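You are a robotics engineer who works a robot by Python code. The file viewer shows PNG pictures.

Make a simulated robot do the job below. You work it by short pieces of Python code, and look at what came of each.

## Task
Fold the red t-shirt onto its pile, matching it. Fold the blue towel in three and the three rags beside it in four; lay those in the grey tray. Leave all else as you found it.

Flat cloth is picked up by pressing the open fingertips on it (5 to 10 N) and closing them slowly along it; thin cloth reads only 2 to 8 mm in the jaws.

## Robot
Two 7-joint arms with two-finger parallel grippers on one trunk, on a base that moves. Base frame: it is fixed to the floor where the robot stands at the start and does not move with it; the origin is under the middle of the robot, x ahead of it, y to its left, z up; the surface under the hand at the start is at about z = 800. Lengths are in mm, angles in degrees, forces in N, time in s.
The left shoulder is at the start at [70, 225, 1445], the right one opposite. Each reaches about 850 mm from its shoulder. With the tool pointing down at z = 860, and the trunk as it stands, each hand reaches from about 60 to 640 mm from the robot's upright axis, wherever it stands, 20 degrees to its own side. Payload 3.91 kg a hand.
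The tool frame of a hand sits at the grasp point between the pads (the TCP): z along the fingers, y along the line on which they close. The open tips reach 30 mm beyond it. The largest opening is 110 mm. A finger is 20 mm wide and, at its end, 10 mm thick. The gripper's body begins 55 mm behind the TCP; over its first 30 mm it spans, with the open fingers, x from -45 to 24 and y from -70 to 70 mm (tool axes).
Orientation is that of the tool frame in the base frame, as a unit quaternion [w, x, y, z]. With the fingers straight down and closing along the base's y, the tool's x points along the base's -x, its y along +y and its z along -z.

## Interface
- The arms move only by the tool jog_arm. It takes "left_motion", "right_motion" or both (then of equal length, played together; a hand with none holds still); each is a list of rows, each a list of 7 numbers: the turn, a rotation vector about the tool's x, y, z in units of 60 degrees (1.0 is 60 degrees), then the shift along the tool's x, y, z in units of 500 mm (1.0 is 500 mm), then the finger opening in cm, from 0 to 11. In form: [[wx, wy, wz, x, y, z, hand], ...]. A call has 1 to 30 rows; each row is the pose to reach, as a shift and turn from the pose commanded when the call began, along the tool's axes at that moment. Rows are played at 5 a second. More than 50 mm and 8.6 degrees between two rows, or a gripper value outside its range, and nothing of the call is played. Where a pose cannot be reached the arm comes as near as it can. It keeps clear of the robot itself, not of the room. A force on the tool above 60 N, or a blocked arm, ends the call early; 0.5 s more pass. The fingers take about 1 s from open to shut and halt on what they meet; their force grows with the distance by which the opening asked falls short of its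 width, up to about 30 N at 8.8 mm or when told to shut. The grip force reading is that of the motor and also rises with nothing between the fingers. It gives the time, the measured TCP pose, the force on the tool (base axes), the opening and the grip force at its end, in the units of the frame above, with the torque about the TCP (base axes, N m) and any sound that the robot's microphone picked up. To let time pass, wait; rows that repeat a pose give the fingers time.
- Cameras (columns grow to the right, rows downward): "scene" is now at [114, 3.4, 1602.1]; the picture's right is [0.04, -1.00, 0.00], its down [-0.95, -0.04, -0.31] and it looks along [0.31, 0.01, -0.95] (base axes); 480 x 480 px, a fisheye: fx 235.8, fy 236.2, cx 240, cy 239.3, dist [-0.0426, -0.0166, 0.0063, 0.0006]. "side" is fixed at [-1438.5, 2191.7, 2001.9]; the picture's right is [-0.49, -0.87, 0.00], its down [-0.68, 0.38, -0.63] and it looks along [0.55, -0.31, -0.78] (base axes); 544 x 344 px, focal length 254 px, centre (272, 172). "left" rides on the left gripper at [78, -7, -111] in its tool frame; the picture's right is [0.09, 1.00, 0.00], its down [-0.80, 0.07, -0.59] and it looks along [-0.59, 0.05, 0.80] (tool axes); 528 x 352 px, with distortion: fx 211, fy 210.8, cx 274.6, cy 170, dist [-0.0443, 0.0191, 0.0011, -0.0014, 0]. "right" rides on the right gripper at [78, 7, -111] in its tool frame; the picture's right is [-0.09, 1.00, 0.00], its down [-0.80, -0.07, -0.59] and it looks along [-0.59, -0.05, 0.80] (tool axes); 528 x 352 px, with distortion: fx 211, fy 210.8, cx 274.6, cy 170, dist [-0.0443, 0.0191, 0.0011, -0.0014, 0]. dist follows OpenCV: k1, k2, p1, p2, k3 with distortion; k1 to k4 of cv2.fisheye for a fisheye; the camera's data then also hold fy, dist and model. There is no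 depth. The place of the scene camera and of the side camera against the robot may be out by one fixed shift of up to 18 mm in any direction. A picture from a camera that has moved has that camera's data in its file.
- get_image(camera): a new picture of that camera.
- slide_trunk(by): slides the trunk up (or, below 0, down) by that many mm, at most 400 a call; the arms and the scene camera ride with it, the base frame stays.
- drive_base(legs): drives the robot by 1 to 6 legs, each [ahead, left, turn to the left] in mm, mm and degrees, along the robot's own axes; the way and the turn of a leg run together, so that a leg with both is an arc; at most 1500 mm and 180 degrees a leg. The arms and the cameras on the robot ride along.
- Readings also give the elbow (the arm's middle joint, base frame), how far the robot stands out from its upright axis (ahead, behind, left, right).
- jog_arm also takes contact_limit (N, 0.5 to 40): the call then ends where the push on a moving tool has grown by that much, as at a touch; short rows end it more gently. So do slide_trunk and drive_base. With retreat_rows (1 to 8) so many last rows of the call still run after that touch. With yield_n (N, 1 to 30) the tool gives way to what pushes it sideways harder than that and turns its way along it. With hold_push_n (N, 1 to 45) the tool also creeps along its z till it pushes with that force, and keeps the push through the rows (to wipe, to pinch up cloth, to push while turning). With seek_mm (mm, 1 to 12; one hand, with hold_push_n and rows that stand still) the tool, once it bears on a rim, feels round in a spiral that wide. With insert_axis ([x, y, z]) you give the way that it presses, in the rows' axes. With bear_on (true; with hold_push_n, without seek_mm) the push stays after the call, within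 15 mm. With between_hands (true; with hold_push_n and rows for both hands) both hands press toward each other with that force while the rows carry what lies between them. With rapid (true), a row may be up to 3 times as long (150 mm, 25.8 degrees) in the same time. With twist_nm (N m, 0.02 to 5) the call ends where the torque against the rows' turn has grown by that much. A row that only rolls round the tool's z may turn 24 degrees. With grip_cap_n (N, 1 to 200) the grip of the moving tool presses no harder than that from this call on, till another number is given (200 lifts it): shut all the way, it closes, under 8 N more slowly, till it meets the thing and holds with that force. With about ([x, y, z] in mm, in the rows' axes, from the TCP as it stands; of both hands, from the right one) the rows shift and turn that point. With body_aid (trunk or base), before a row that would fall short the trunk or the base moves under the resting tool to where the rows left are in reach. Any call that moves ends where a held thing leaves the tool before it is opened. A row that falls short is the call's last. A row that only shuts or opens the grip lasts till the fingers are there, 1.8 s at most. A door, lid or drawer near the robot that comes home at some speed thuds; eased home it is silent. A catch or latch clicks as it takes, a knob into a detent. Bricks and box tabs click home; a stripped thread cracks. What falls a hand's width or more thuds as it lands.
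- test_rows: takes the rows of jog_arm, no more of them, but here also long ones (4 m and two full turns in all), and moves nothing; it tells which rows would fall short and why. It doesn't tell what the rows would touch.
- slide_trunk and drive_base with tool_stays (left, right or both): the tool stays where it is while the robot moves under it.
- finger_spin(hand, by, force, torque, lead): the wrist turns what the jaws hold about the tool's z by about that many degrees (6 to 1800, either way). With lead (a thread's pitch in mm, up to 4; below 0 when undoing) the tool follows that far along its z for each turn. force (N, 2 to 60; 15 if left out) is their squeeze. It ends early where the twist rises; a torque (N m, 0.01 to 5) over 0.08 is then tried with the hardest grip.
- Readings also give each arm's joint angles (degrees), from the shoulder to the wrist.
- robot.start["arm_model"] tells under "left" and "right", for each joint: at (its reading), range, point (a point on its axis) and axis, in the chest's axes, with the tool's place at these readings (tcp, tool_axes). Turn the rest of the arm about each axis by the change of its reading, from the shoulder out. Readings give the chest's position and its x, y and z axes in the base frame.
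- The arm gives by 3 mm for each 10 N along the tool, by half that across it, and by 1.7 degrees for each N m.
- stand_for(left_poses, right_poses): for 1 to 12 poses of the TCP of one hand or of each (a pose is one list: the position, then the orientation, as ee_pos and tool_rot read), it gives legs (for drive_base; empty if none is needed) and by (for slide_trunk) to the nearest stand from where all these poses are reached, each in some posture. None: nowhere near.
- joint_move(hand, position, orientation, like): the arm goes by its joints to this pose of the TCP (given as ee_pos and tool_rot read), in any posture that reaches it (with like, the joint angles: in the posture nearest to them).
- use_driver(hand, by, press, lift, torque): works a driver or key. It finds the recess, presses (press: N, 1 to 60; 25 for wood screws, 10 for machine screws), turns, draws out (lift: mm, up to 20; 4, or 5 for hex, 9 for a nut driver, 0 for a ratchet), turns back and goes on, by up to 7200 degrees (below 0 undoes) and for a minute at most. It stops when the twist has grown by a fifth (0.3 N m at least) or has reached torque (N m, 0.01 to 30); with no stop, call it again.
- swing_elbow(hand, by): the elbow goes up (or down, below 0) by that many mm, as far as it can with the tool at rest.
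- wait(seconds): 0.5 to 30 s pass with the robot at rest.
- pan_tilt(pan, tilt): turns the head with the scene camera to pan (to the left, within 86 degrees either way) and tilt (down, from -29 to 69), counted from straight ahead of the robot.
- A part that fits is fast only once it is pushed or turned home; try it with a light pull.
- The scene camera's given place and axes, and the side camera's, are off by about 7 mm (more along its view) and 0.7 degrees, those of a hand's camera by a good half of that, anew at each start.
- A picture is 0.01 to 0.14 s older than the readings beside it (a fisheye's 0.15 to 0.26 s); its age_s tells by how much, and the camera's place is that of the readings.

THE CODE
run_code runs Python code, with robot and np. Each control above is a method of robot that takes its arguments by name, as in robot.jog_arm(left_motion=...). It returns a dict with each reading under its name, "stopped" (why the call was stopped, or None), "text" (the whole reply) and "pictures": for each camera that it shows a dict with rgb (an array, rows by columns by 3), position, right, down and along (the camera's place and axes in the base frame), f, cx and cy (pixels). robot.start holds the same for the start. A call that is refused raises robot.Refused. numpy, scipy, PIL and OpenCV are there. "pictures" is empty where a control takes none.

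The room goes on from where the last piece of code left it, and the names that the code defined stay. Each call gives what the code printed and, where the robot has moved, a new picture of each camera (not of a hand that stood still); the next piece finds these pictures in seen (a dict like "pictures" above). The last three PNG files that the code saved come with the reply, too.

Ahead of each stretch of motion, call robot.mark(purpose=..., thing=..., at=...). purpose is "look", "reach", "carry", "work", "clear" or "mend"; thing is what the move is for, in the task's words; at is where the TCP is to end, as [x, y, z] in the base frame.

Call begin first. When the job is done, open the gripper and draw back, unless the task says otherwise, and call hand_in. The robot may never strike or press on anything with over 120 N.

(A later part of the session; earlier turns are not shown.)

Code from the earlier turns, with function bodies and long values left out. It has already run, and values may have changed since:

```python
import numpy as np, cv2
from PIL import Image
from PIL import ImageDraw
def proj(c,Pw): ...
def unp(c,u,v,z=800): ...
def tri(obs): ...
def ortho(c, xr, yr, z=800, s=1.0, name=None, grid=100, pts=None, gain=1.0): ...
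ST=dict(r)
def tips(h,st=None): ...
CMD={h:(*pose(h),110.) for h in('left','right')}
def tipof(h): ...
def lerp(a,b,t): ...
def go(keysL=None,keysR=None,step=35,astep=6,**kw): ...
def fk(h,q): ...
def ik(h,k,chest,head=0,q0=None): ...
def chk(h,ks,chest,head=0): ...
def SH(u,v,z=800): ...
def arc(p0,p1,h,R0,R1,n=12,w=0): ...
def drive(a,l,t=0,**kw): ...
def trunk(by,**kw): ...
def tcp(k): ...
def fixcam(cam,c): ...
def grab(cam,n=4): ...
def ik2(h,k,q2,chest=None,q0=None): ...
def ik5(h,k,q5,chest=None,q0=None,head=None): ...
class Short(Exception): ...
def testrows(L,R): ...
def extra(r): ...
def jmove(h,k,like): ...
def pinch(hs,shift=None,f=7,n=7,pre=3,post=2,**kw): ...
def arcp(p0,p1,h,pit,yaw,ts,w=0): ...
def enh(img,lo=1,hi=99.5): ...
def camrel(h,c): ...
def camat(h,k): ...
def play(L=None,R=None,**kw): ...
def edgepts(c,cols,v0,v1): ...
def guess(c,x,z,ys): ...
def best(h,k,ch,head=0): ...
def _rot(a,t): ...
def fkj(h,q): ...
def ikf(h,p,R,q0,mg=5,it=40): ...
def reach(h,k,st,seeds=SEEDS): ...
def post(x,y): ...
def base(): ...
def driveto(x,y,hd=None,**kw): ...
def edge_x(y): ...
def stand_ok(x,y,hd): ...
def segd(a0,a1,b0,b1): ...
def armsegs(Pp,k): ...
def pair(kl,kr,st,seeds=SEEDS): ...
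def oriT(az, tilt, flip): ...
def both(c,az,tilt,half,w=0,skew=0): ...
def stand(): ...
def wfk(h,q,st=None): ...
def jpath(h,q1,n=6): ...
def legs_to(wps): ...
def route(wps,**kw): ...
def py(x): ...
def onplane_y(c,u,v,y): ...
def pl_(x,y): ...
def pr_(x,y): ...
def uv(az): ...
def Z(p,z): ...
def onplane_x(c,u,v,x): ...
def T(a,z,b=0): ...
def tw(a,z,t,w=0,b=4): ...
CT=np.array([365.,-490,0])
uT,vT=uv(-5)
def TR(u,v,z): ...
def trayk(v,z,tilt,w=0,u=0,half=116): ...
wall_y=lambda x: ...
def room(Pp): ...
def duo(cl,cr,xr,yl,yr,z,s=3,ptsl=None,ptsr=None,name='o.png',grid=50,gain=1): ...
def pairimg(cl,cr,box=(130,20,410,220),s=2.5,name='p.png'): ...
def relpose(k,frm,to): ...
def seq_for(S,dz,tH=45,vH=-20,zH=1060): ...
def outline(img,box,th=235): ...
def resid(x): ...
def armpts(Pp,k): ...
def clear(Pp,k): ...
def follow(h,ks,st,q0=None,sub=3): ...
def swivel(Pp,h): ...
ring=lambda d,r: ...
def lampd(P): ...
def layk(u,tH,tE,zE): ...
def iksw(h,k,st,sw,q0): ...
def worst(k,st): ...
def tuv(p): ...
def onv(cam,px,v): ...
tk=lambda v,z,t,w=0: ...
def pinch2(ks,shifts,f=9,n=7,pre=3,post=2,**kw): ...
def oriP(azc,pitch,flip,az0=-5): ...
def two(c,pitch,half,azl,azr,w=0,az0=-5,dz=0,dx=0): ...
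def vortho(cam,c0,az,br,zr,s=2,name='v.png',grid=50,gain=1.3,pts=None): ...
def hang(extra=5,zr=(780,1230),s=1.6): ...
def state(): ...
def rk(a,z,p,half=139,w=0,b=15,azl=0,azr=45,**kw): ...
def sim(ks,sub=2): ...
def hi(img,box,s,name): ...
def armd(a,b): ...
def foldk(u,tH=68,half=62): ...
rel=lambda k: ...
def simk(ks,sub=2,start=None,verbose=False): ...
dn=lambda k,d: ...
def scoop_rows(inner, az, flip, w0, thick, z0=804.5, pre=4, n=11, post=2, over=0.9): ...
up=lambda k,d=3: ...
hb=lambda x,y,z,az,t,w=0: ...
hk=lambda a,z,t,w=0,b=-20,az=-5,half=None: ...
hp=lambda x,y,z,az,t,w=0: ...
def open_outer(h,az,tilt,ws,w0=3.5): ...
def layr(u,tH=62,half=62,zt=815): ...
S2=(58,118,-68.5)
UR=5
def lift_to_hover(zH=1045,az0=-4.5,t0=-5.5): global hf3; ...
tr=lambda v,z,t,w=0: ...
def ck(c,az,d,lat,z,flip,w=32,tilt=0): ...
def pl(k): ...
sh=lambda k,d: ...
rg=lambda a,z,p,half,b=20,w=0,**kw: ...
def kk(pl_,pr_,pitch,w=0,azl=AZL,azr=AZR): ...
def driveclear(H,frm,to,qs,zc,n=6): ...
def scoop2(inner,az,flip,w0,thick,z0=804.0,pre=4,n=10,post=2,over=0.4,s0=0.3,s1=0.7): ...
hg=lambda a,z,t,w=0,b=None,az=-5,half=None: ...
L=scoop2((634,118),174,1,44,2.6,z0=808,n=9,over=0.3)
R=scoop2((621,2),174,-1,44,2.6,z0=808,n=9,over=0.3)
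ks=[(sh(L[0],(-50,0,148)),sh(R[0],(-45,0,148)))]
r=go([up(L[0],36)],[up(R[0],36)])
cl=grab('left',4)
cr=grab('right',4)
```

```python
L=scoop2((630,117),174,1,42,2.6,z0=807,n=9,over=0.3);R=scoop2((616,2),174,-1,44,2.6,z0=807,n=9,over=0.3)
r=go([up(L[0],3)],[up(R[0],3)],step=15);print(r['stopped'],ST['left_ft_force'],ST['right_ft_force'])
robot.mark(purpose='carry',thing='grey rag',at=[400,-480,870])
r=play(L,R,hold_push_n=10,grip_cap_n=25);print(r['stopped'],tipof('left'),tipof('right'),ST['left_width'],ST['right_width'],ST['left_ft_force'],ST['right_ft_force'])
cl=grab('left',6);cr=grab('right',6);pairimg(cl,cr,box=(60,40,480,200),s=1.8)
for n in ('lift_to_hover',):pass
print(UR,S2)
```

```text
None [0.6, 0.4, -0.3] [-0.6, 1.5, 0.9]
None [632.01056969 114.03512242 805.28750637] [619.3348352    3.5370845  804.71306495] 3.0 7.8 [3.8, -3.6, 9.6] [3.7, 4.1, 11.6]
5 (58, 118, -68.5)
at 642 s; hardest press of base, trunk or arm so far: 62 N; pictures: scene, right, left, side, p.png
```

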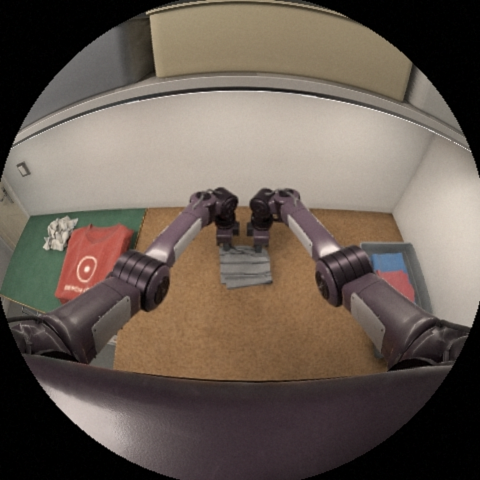

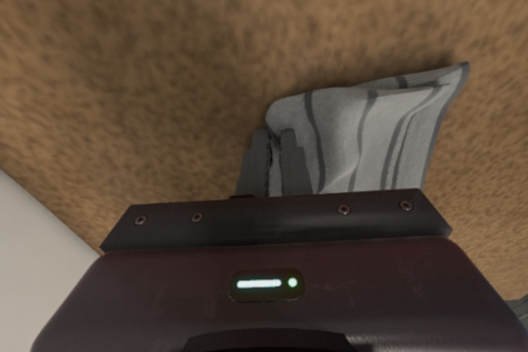

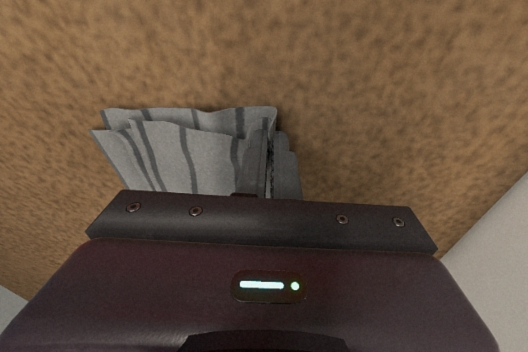

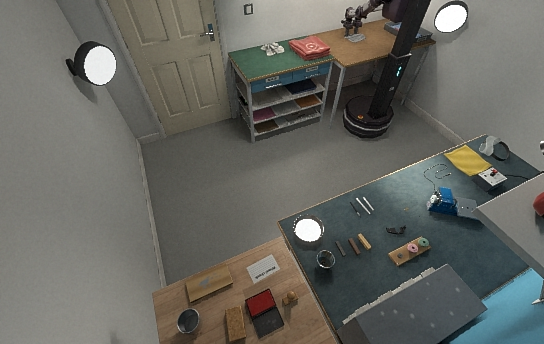

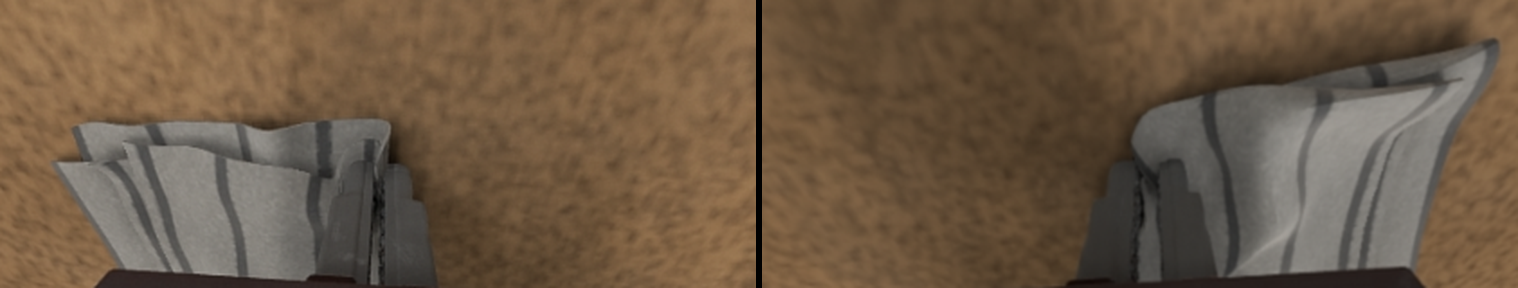

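```python
trunk(29);print(tipof('left'),tipof('right'),ST['left_width'],ST['right_width'],ST['chest position'])
c0=(tipof('left')+tipof('right'))/2;hf3=57.0;b0=tuple(base());az0=-6.5
H=[relpose(k,S2,b0) for k in trayk(10,1055,60,u=UR,half=hf3)];cM=(H[0][0]+H[0][1][:,2]*30+H[1][0]+H[1][1][:,2]*30)/2;azE=-95-S2[2]+b0[2];f,_=uv(az0);print(cM,azE)
ks=[both(Z(c0-f*14,850),az0,0,hf3),both(Z(c0-f*32,900),az0,12,hf3),both(Z(c0-f*40,965),az0,28,hf3)];c1=Z(c0-f*40,965)
for t in (.33,.66,1): ks.append(both(Z(c1+(cM-c1)*t,965+90*np.sin(t*np.pi/2)),az0+(azE-az0)*t,28+32*np.sin(t*np.pi/2),hf3))
simk(ks,verbose=True)
```

```text
[629.90932483 116.55973532 828.30469812] [616.70207858   2.82079565 827.52328147] 2.7 2.2 [47.3, 120.1, 1363.4]
[ 722.41619995  136.40183854 1055.        ] -31.215107731946254
every row is in reach
left err 0.3 clear [598. 710. 182.] q4 24 end [ 37.  38. -43.  88. -25. -25. -33.] [ 305.  497. 1176.]
     [ 47. -10. -17.  25. -29. -75. -45.] [ 356.  264. 1177.] [631. 710. 223.]
     [ 36.  -6. -17.  47. -39. -81. -35.] [ 319.  285. 1134.] [633. 710. 266.]
     [ 23.  -1. -21.  75. -44. -85. -27.] [ 267.  315. 1096.] [631. 711. 243.]
     [ 19.  11. -32.  97. -40. -82. -19.] [ 250.  375. 1090.] [598. 712. 200.]
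     [ 27.  29. -43. 102. -29. -63. -20.] [ 280.  458. 1132.] [642. 751. 190.]
     [ 31.  37. -46. 100. -20. -43. -28.] [ 287.  496. 1160.] [693. 792. 190.]
     [ 37.  38. -43.  88. -25. -25. -33.] [ 305.  497. 1176.] [693. 832. 182.]
right err 0.4 clear [171. 351. 169.] q4 22 end [ 60.   2. -81.  70. -20. -91.  25.] [ 358. -122. 1218.]
     [ 49.  -6. -20.  23. -43. -71. -30.] [ 334.  -93. 1183.] [278. 459. 213.]
     [ 39.  -2. -20.  45. -57. -76. -15.] [ 300. -111. 1144.] [262. 459. 255.]
     [ 27.   3. -21.  73. -65. -82.  -4.] [ 247. -129. 1105.] [230. 441. 242.]
     [ 23.  14. -31.  96. -59. -81.   3.] [ 219. -181. 1099.] [172. 387. 196.]
     [ 40.  22. -60.  98. -36. -82.  14.] [ 279. -222. 1154.] [194. 351. 181.]
     [ 55.  15. -77.  88. -25. -88.  22.] [ 333. -189. 1198.] [251. 388. 176.]
     [ 60.   2. -81.  70. -20. -91.  25.] [ 358. -122. 1218.] [279. 458. 169.]
arms 113
at 643 s; hardest press of base, trunk or arm so far: 62 N; pictures: scene, right, left, side
```

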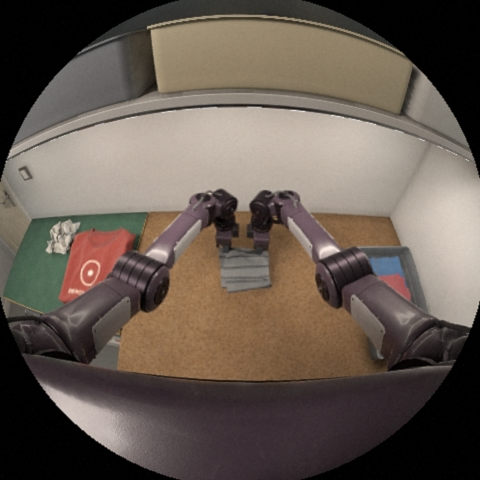

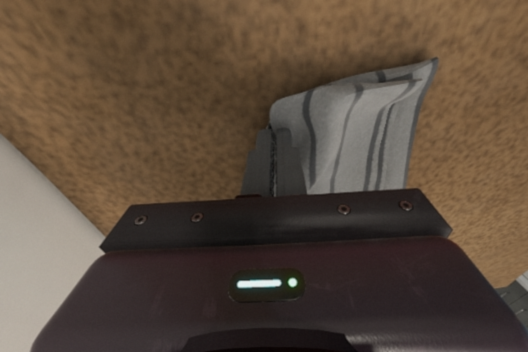

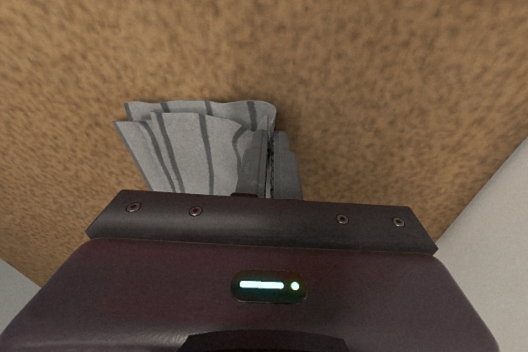

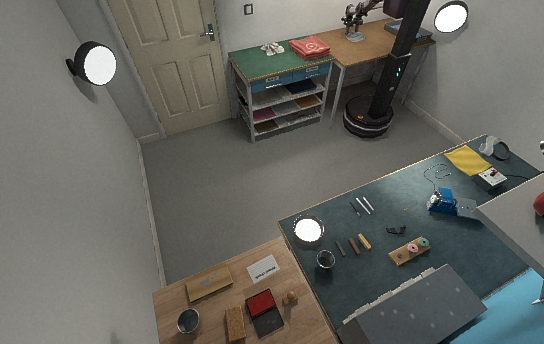

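```python
r=go([k[0] for k in ks],[k[1] for k in ks],step=25,astep=5);print(r['stopped'],tipof('left'),tipof('right'),ST['left_width'],ST['right_width'],ST['left_ft_force'],ST['right_ft_force']);state()
cl=grab('left',6);cr=grab('right',6);pairimg(cl,cr,box=(80,20,460,220),s=2)
driveclear([CMD['left'],CMD['right']],tuple(base()),S2,[ST['left_joint angles'],ST['right_joint angles']],ST['chest position'][2],n=7)
```

```text
None [ 752.899071    184.80440291 1053.75074522] [ 691.92854875   87.43254606 1055.02675232] 2.7 2.2 [-2.3, 1.2, -1.4] [0.1, 2.8, 1.3]
left clear [695. 831. 180.]
right clear [279. 455. 168.]
[ 47. 122.  -5.] [array([695., 831., 185.]), array([279., 457., 170.])]
[ 48. 121. -15.] [array([681., 715., 185.]), array([244., 399., 173.])]
[ 50. 121. -26.] [array([627., 596., 185.]), array([191., 351., 176.])]
[ 52. 120. -37.] [array([538., 480., 172.]), array([126., 314., 180.])]
[ 54. 119. -47.] [array([444., 370., 151.]), array([ 73., 289., 192.])]
[ 56. 119. -58.] [array([347., 270., 138.]), array([ 49., 250., 206.])]
[ 58. 118. -68.] [array([248., 184., 131.]), array([ 64., 185., 232.])]
at 649 s; hardest press of base, trunk or arm so far: 62 N; pictures: scene, right, left, side, p.png
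```

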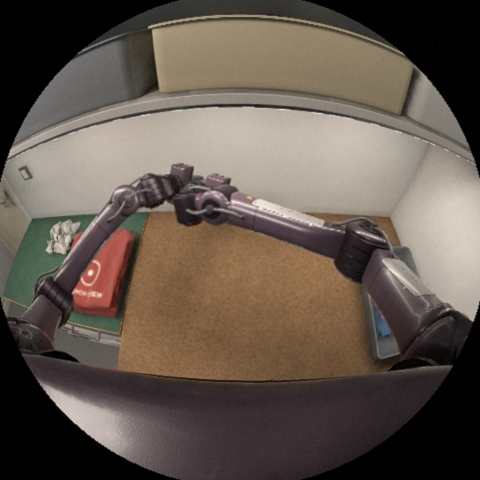

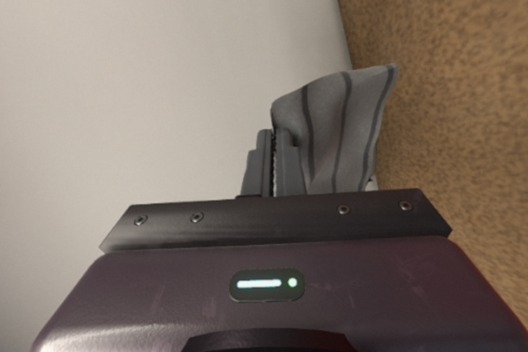

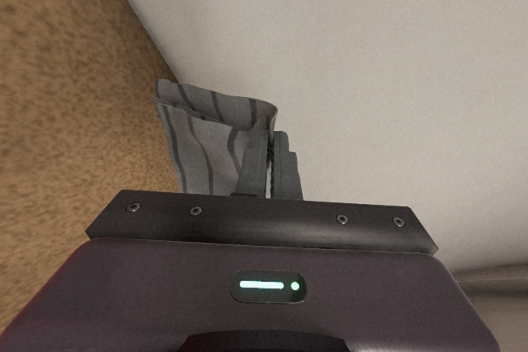

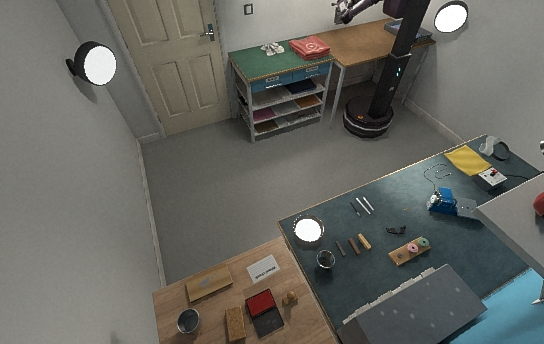

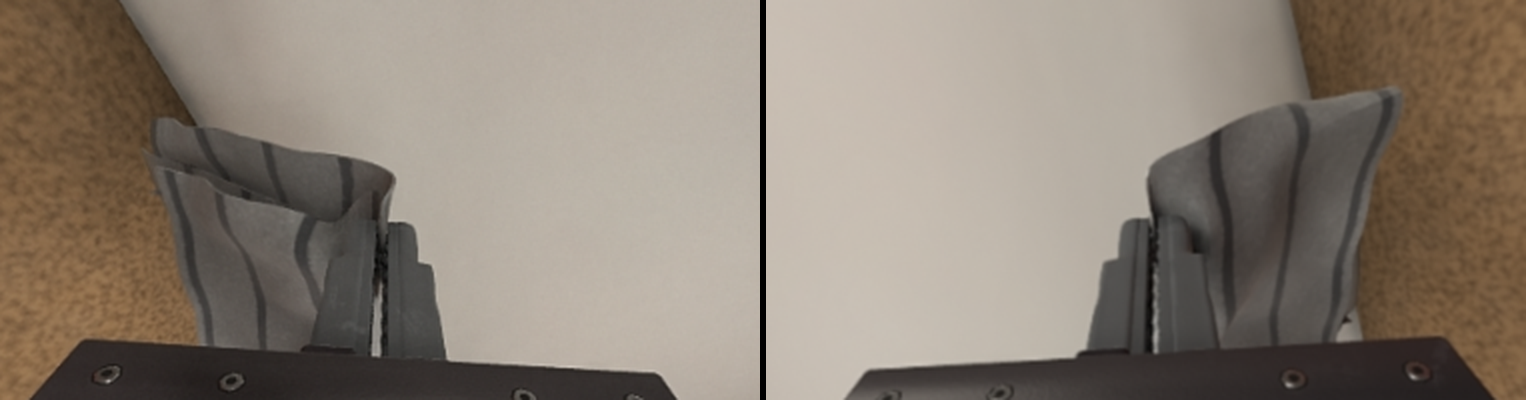

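```python
r=route([(52,120,-30),S2]);print(base(),tuv(tipof('left')),tuv(tipof('right')),ST['left_width'],ST['right_width']);state()
cs=grab('scene',6);cl=grab('left',4);cr=grab('right',4)
ortho(cs,(130,600),(-660,-300),z=825,s=2,name='a.png',grid=50,gain=1.2)
pairimg(cl,cr,box=(0,0,528,220),s=1.45)
```

```text
(65.7, 110.8, np.float64(-67.3558941583674)) [  80.6    9.5 1053.9] [ -35.1    8.8 1055.1] 2.7 2.2
left clear [265. 187. 125.]
right clear [ 55. 187. 222.]
at 655 s; hardest press of base, trunk or arm so far: 62 N; pictures: scene, right, left, side, a.png, p.png
```

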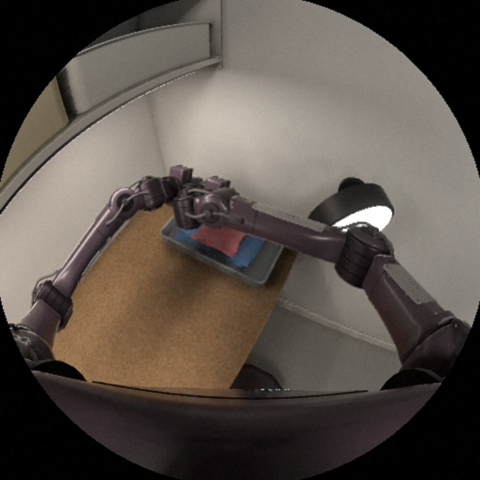

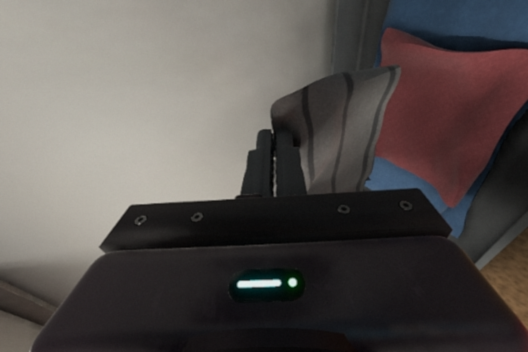

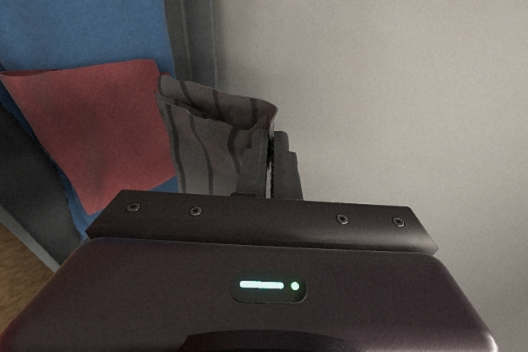

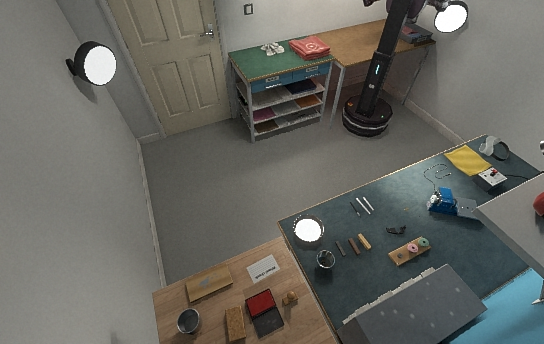

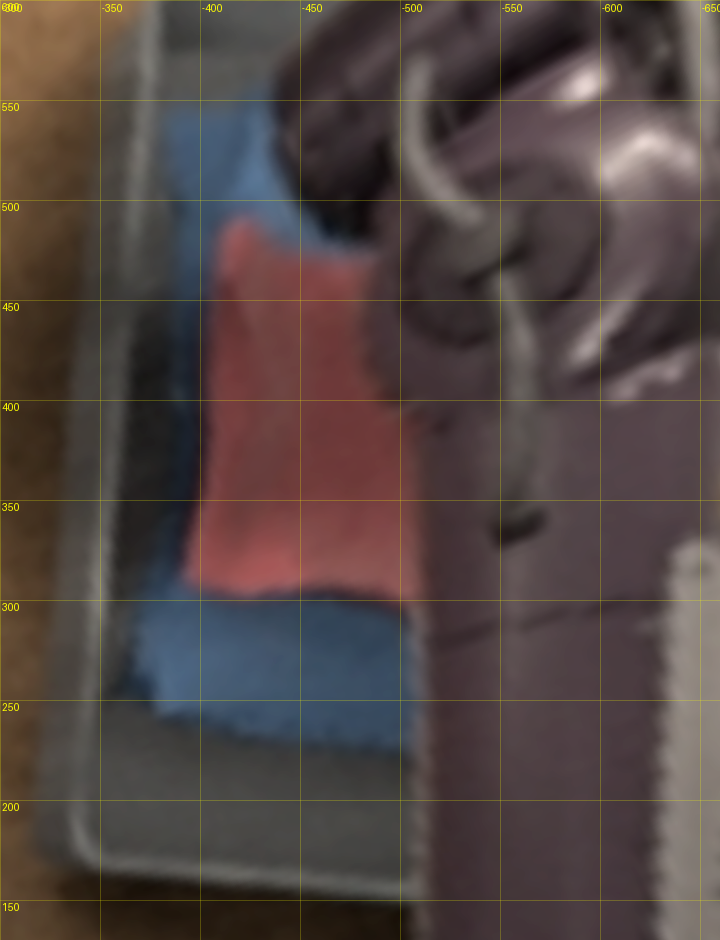

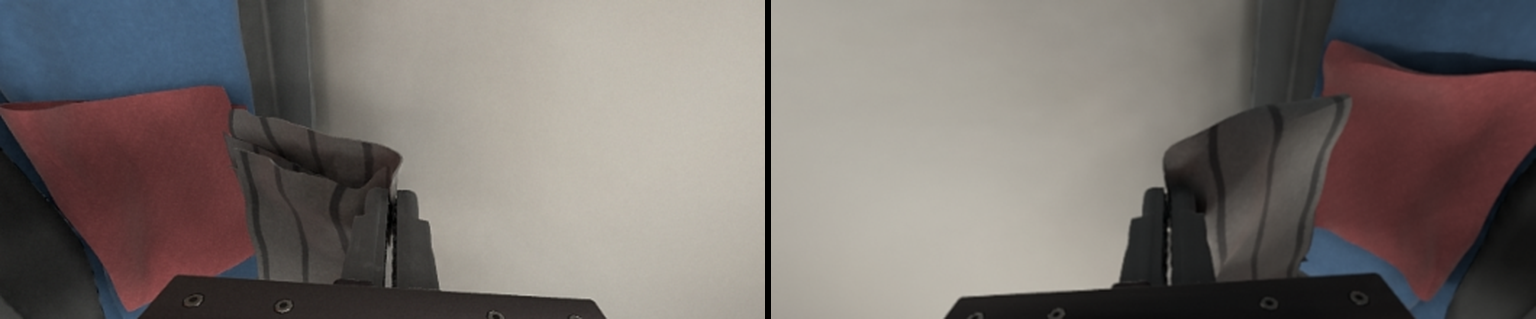

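```python
cl=grab('left',8);cr=grab('right',8)
for c,u,v,zs in [(cl,157,79,(905,920)),(cl,153,98,(905,920)),(cl,160,103,(920,940)),(cr,399,66,(905,920)),(cl,0,73,(830,)),(cl,154,61,(820,)),(cl,88,213,(835,)),(cr,386,30,(825,)),(cr,458,206,(830,))]:
    print(u,v,[tuv(unp(c,u,v,z)) for z in zs])
print('pink far-left',tuv(tri([(cl,0,73),(cr,458,206)])))
for h,c in(('left',cl),('right',cr)):
    t=tipof(h)
    for u,v in ([(157,79),(153,98)] if h=='left' else [(399,66)]):
        print(h,[(z,round(float(np.linalg.norm(unp(c,u,v,z)-t)))) for z in (890,905,920,935)])
hi(cl['rgb'],(120,50,320,200),5,'a.png');hi(cr['rgb'],(240,40,440,200),5,'b.png')
```

```text
157 79 [array([ 96.9,  -7.4, 905. ]), array([101.2,   2.5, 920. ])]
153 98 [array([ 79.1,   1.5, 905. ]), array([ 84.5,  10.8, 920. ])]
160 103 [array([ 78. ,   4.5, 920. ]), array([ 86. ,  17.4, 940. ])]
399 66 [array([-6.28e+01, -7.00e-01,  9.05e+02]), array([-66.5,   8.6, 920. ])]
0 73 [array([ 98.9,  81.7, 830. ])]
154 61 [array([ 96.7, -64.2, 820. ])]
88 213 [array([-69.4,  82.9, 835. ])]
386 30 [array([-84. , -81.1, 825. ])]
458 206 [array([108. ,  85.3, 830. ])]
pink far-left [100.9  85.2 839.7]
left [(890, 167), (905, 151), (920, 136), (935, 121)]
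left [(890, 165), (905, 149), (920, 134), (935, 120)]
right [(890, 168), (905, 153), (920, 139), (935, 125)]
at 655 s; hardest press of base, trunk or arm so far: 62 N; pictures: a.png, b.png
```

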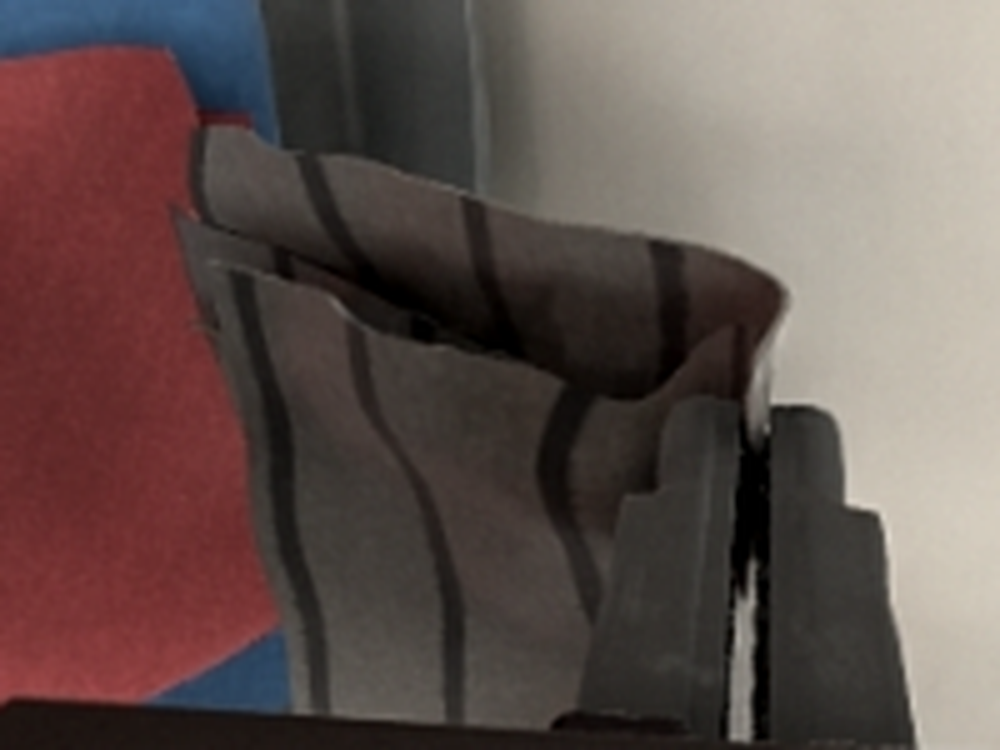

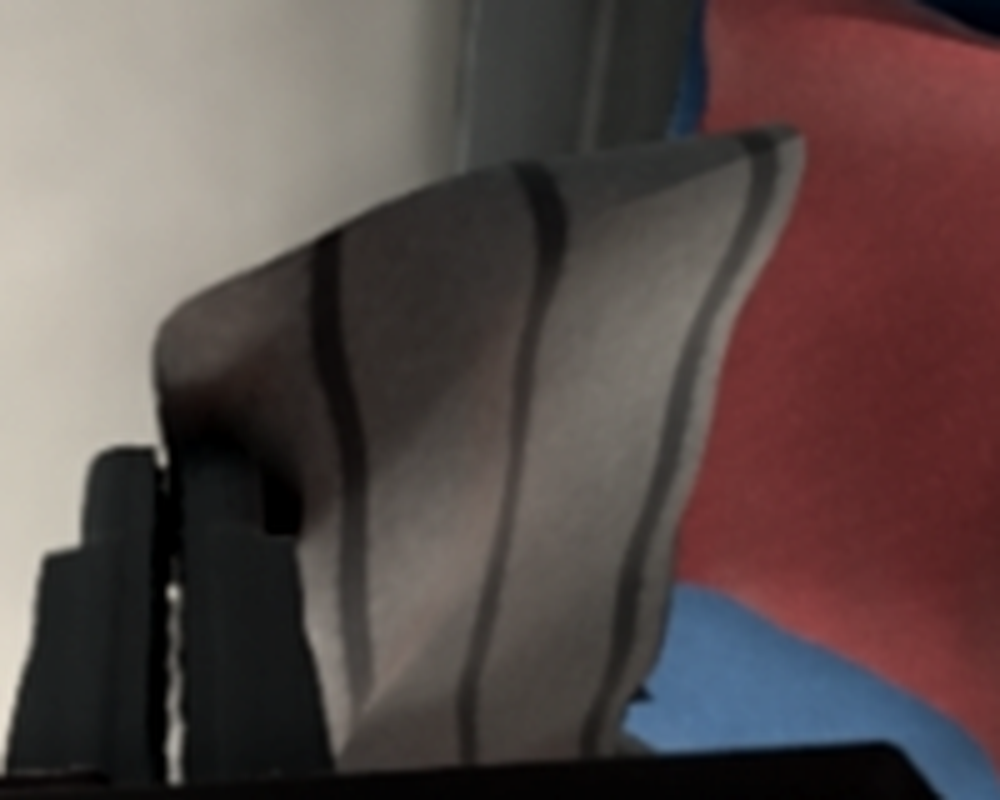

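```python
tg=lambda v,z,t,w=0,u=17:trayk(v,z,t,w,u=u,half=hf3)
ks=[tg(-45,1025,60),tg(-82,990,60),tg(-90,967,60),tg(-62,956,57),tg(-26,938,52),tg(5,912,45),tg(31,880,36),tg(48,853,28),tg(56,843,24)]
ke=[tg(60,846,24,12),tg(66,851,24,24),tg(72,856,24,34),tg(80,890,24,36),tg(120,955,28,36)]
simk(ks+ke,verbose=True)
```

```text
every row is in reach
left err 0.4 clear [244.  86. 124.] q4 45 end [ 36.  35. -37.  85. -63. -39. -19.] [ 510.   48. 1170.]
     [ 35.  35. -40.  87. -27. -25. -36.] [ 509.   53. 1166.] [266. 186. 126.]
     [ 41.  25. -44.  70. -23. -21. -42.] [ 481.    2. 1166.] [254. 131. 133.]
     [ 46.  17. -47.  53. -19. -14. -47.] [ 452.  -39. 1173.] [244.  94. 138.]
     [ 48.  14. -48.  45. -18. -10. -49.] [ 438.  -52. 1175.] [246.  86. 142.]
     [ 44.  18. -47.  53. -20. -14. -47.] [ 453.  -28. 1165.] [258. 111. 141.]
     [ 40.  22. -47.  61. -24. -19. -45.] [ 467.   -5. 1158.] [261. 141. 139.]
     [ 39.  24. -47.  63. -29. -24. -42.] [ 473.    4. 1157.] [266. 164. 138.]
     [ 41.  23. -47.  59. -36. -28. -40.] [ 470.   -4. 1160.] [273. 177. 138.]
     [ 43.  20. -48.  52. -42. -31. -39.] [ 460.  -22. 1165.] [279. 181. 139.]
     [ 45.  18. -48.  48. -45. -32. -39.] [ 454.  -32. 1169.] [281. 182. 139.]
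     [ 44.  19. -48.  50. -46. -33. -38.] [ 457.  -28. 1168.] [281. 186. 138.]
     [ 44.  21. -47.  53. -47. -34. -37.] [ 463.  -20. 1166.] [281. 192. 137.]
     [ 43.  22. -47.  56. -48. -35. -35.] [ 467.  -13. 1165.] [281. 198. 137.]
     [ 42.  25. -44.  63. -54. -38. -30.] [ 480.   -3. 1168.] [275. 206. 132.]
     [ 36.  35. -37.  85. -63. -39. -19.] [ 510.   48. 1170.] [281. 253. 124.]
right err 0.5 clear [ 50.  86. 225.] q4 35 end [ 39.  -7. -51.  68. -42. -92.  27.] [   6. -199. 1141.]
     [ 60.   3. -81.  71. -19. -91.  24.] [ -11. -278. 1217.] [ 55. 185. 225.]
     [ 62.   1. -84.  59. -17. -81.  24.] [  -3. -279. 1226.] [ 50. 131. 252.]
     [ 63.  -3. -88.  45. -14. -71.  24.] [  17. -269. 1227.] [ 51.  94. 284.]
     [ 62.  -6. -91.  37. -12. -66.  24.] [  32. -258. 1223.] [ 58.  86. 305.]
     [ 60.  -5. -88.  42. -14. -70.  25.] [  22. -258. 1215.] [ 55. 111. 306.]
     [ 57.  -4. -84.  47. -16. -72.  25.] [  15. -254. 1202.] [ 57. 142. 309.]
     [ 53.  -4. -78.  48. -20. -72.  24.] [  13. -243. 1187.] [ 62. 164. 314.]
     [ 49.  -6. -71.  45. -23. -70.  22.] [  18. -230. 1176.] [ 68. 177. 323.]
     [ 48.  -9. -64.  39. -26. -66.  20.] [  28. -219. 1173.] [ 72. 181. 333.]
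     [ 47. -10. -60.  36. -28. -64.  18.] [  34. -215. 1174.] [ 74. 182. 336.]
     [ 47. -10. -60.  37. -29. -66.  19.] [  31. -215. 1172.] [ 74. 186. 333.]
     [ 46.  -9. -60.  40. -30. -67.  20.] [  27. -215. 1168.] [ 73. 192. 329.]
     [ 45.  -8. -60.  43. -31. -69.  21.] [  23. -214. 1165.] [ 74. 198. 324.]
     [ 44.  -7. -55.  51. -36. -76.  23.] [  13. -215. 1159.] [ 73. 206. 292.]
     [ 39.  -7. -51.  68. -42. -92.  27.] [   6. -199. 1141.] [ 97. 253. 239.]
arms 113
at 655 s; hardest press of base, trunk or arm so far: 62 N; pictures: scene, side
```

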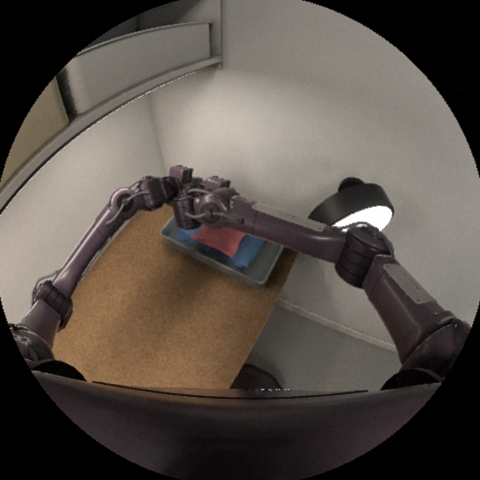

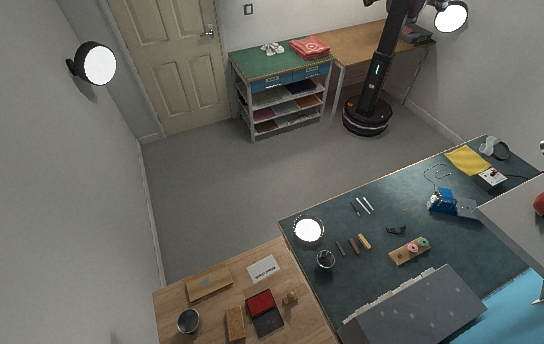

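```python
r=go([k[0] for k in ks],[k[1] for k in ks],step=18,astep=4);print(r['stopped'],tuv(tipof('left')),tuv(tipof('right')),ST['left_width'],ST['right_width'],ST['left_ft_force'],ST['right_ft_force']);state()
cl=grab('left',6);cr=grab('right',6);pairimg(cl,cr,box=(80,20,480,220),s=1.9)
```

```text
None [ 73.7  55.9 842.7] [-39.5  55.9 843.3] 2.7 2.2 [-1.2, -1.3, 1.8] [1.4, 0.4, 0.6]
left clear [279. 182. 138.]
right clear [ 72. 182. 332.]
at 660 s; hardest press of base, trunk or arm so far: 62 N; pictures: scene, right, left, side, p.png
```

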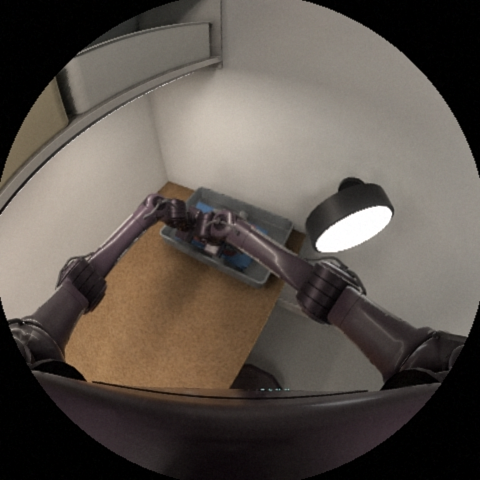

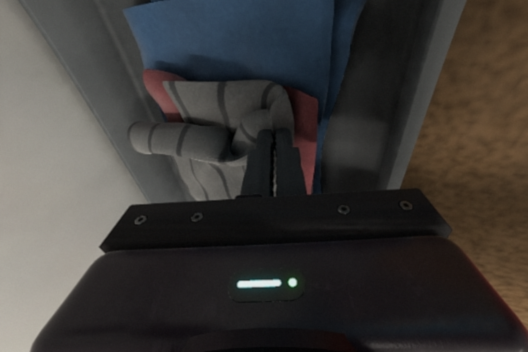

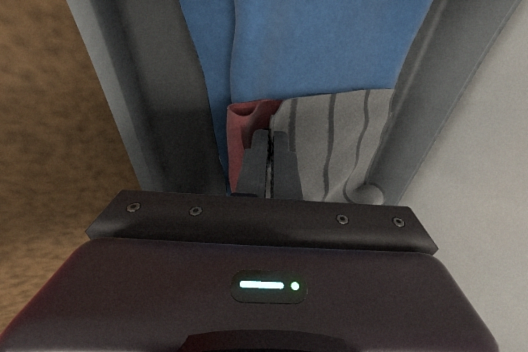

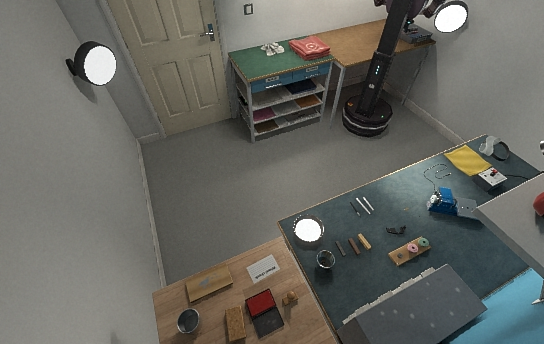

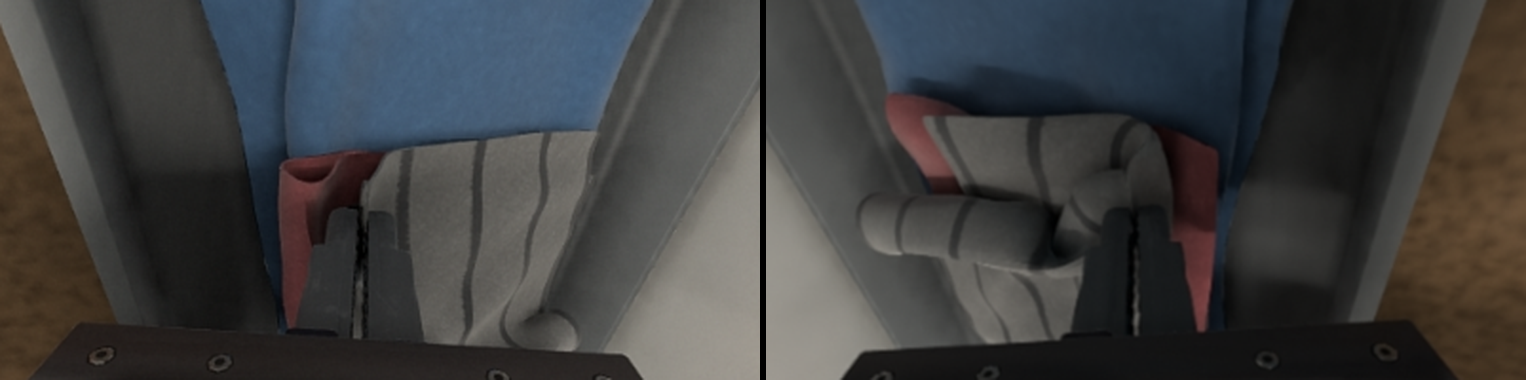

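```python
cl=grab('left',10);cr=grab('right',10)
hi(cl['rgb'],(220,70,420,220),5,'a.png');hi(cr['rgb'],(110,55,340,215),5,'b.png')
print(tuv(tri([(cl,383,200),(cr,128,135)])),tuv(tri([(cl,365,186),(cr,140,152)])))
for z in (830,850,870):print(z,[tuv(unp(cr,u,v,z)).round() for u,v in [(163,81),(128,135),(135,122),(137,152),(228,128),(222,162),(270,82)]])
print([tuv(unp(cl,u,v,825)).round() for u,v in [(393,89),(283,98),(381,160)]])
```

```text
[ -29.8 -111.8  855. ] [-12.6 -92.1 849.1]
830 [array([-79., -58., 830.]), array([ -11., -161.,  830.]), array([ -32., -132.,  830.]), array([  15., -162.,  830.]), array([-38.,   3., 830.]), array([  3., -15., 830.]), array([-79.,  50., 830.])]
850 [array([-84., -33., 850.]), array([ -26., -121.,  850.]), array([-44., -96., 850.]), array([  -4., -122.,  850.]), array([-50.,  20., 850.]), array([-14.,   4., 850.]), array([-85.,  60., 850.])]
870 [array([-90.,  -8., 870.]), array([-42., -81., 870.]), array([-56., -60., 870.]), array([-23., -81., 870.]), array([-61.,  36., 870.]), array([-32.,  23., 870.]), array([-90.,  70., 870.])]
[array([106., -85., 825.]), array([102.,  38., 825.]), array([  13., -117.,  825.])]
at 660 s; hardest press of base, trunk or arm so far: 62 N; pictures: a.png, b.png
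```

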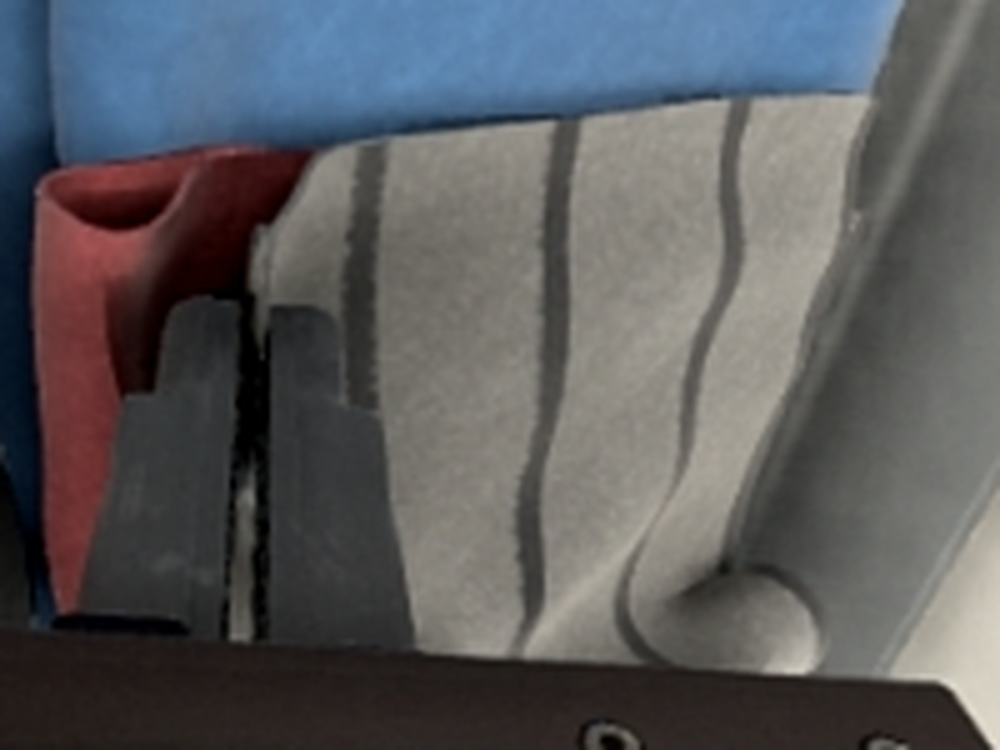

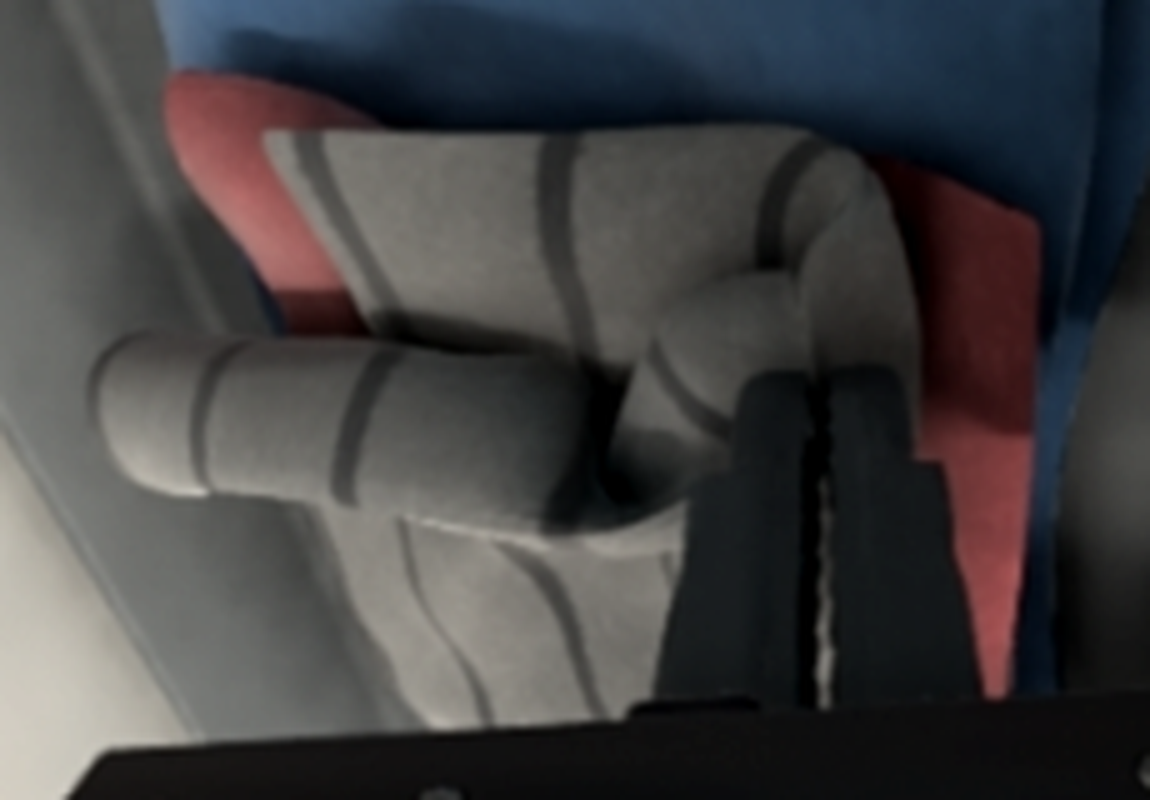

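```python
robot.mark(purpose='clear',thing='grey rag',at=[390,-420,930])
ke=[tg(60,846,24,12),tg(66,851,24,24),tg(72,856,24,34),tg(76,872,24,36),tg(72,905,26,38)]
r=play([k[0] for k in ke[:4]]+[lerp(ke[3][0],ke[4][0],.6),ke[4][0]],[k[1] for k in ke[:4]]+[lerp(ke[3][1],ke[4][1],.6),ke[4][1]]);print(r['stopped'],tuv(tipof('left')),tuv(tipof('right')));state()
cl=grab('left',10);cr=grab('right',10)
hi(cl['rgb'],(210,50,410,200),5,'a.png');hi(cr['rgb'],(120,40,340,200),5,'b.png')
```

```text
None [ 74.1  71.8 905.3] [-40.3  71.7 905.7]
left clear [269. 201. 130.]
right clear [ 70. 203. 278.]
at 662 s; hardest press of base, trunk or arm so far: 62 N; pictures: scene, right, left, side, a.png, b.png
```

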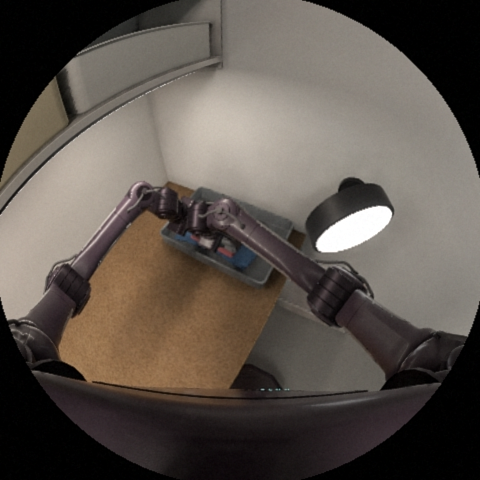

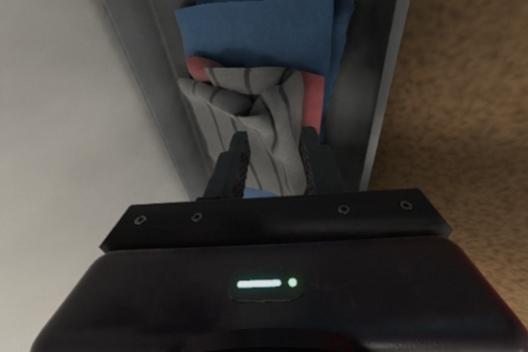

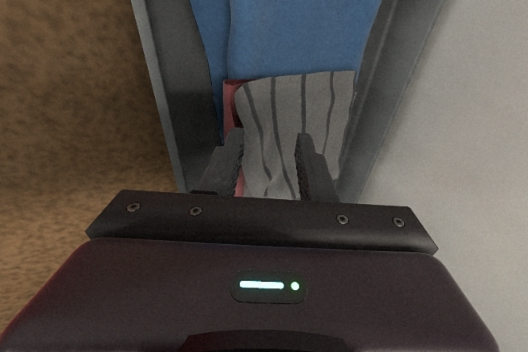

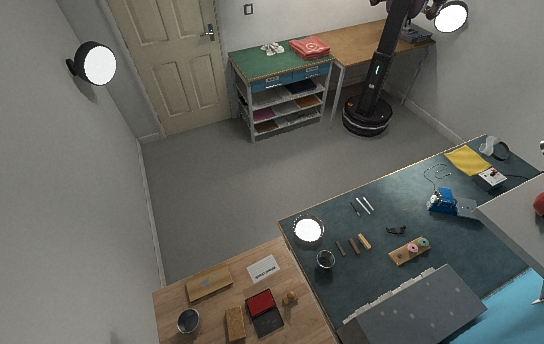

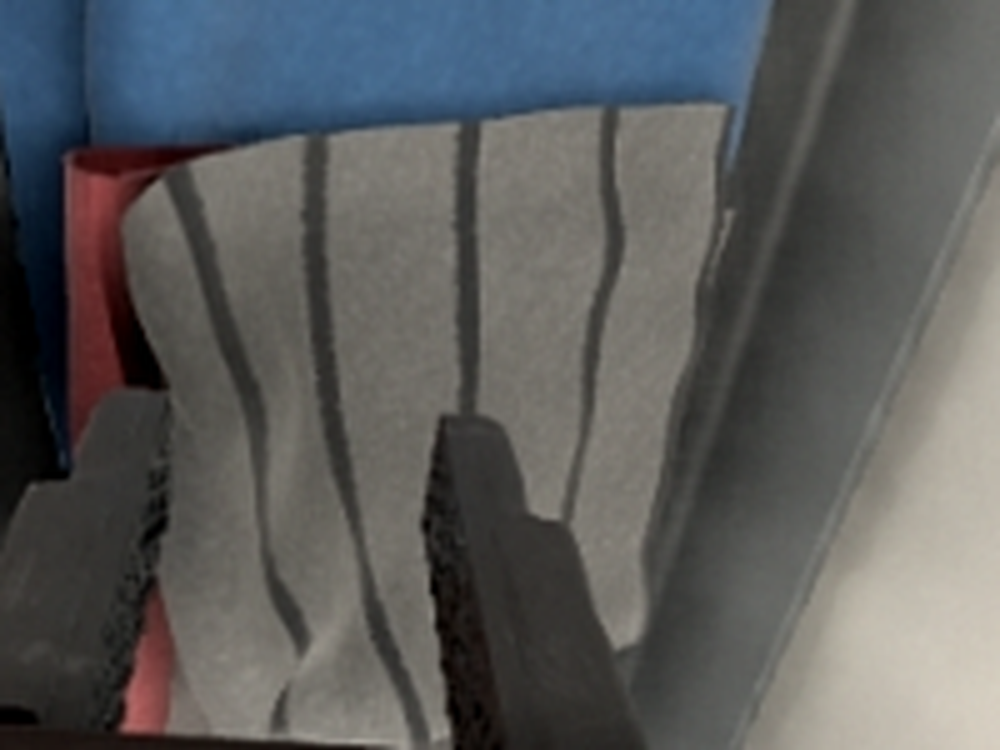

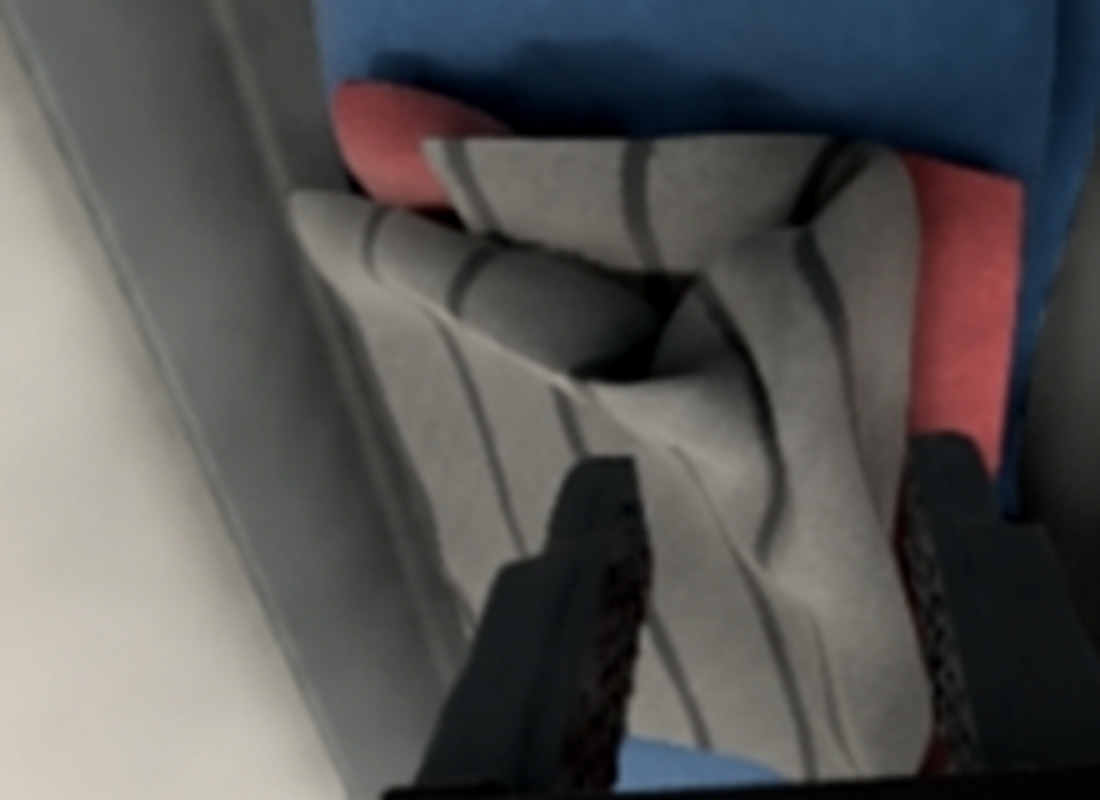

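```python
def tortho(c,z,ur=(-130,150),vr=(-140,130),s=2.8,gain=1.5,pts=None):
    # up = -v (toward the wall), left = +u
    vs=np.arange(vr[0],vr[1],1/s);us=np.arange(ur[1],ur[0],-1/s);V,U=np.meshgrid(vs,us,indexing='ij')
    Pw=np.array([CT[0],CT[1],0])+U[...,None]*uT+V[...,None]*vT+np.array([0,0,z]);u,v,ok=proj(c,Pw)
    o=cv2.remap(c['rgb'],u.astype(np.float32),v.astype(np.float32),cv2.INTER_CUBIC);o[~ok]=0;o=np.clip(o*float(gain),0,255).astype(np.uint8)
    im=Image.fromarray(o);d=ImageDraw.Draw(im,'RGBA')
    for x in range(-200,201,25):
        if vr[0]<=x<=vr[1]: r=(x-vr[0])*s;d.line([(0,r),(im.width,r)],fill=(255,255,0,50));d.text((2,r+1),str(x),fill=(255,255,0,255))
        if ur[0]<=x<=ur[1]: q=(ur[1]-x)*s;d.line([(q,0),(q,im.height)],fill=(255,255,0,50));d.text((q+2,2),str(x),fill=(255,255,0,255))
    return im
def tduo(cl,cr,z,name='o.png',**kw):
    a=tortho(cl,z,**kw);b=tortho(cr,z,**kw);im=Image.new('RGB',(a.width*2+6,a.height));im.paste(a,(0,0));im.paste(b,(a.width+6,0));im.save(name)
tduo(cl,cr,840,gain=1.8)
print(tuv(cl['position']),tuv(cr['position']))
```

```text
[ 153.5  136.1 1029.7] [-118.   139.6 1030.2]
at 662 s; hardest press of base, trunk or arm so far: 62 N; pictures: o.png
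```

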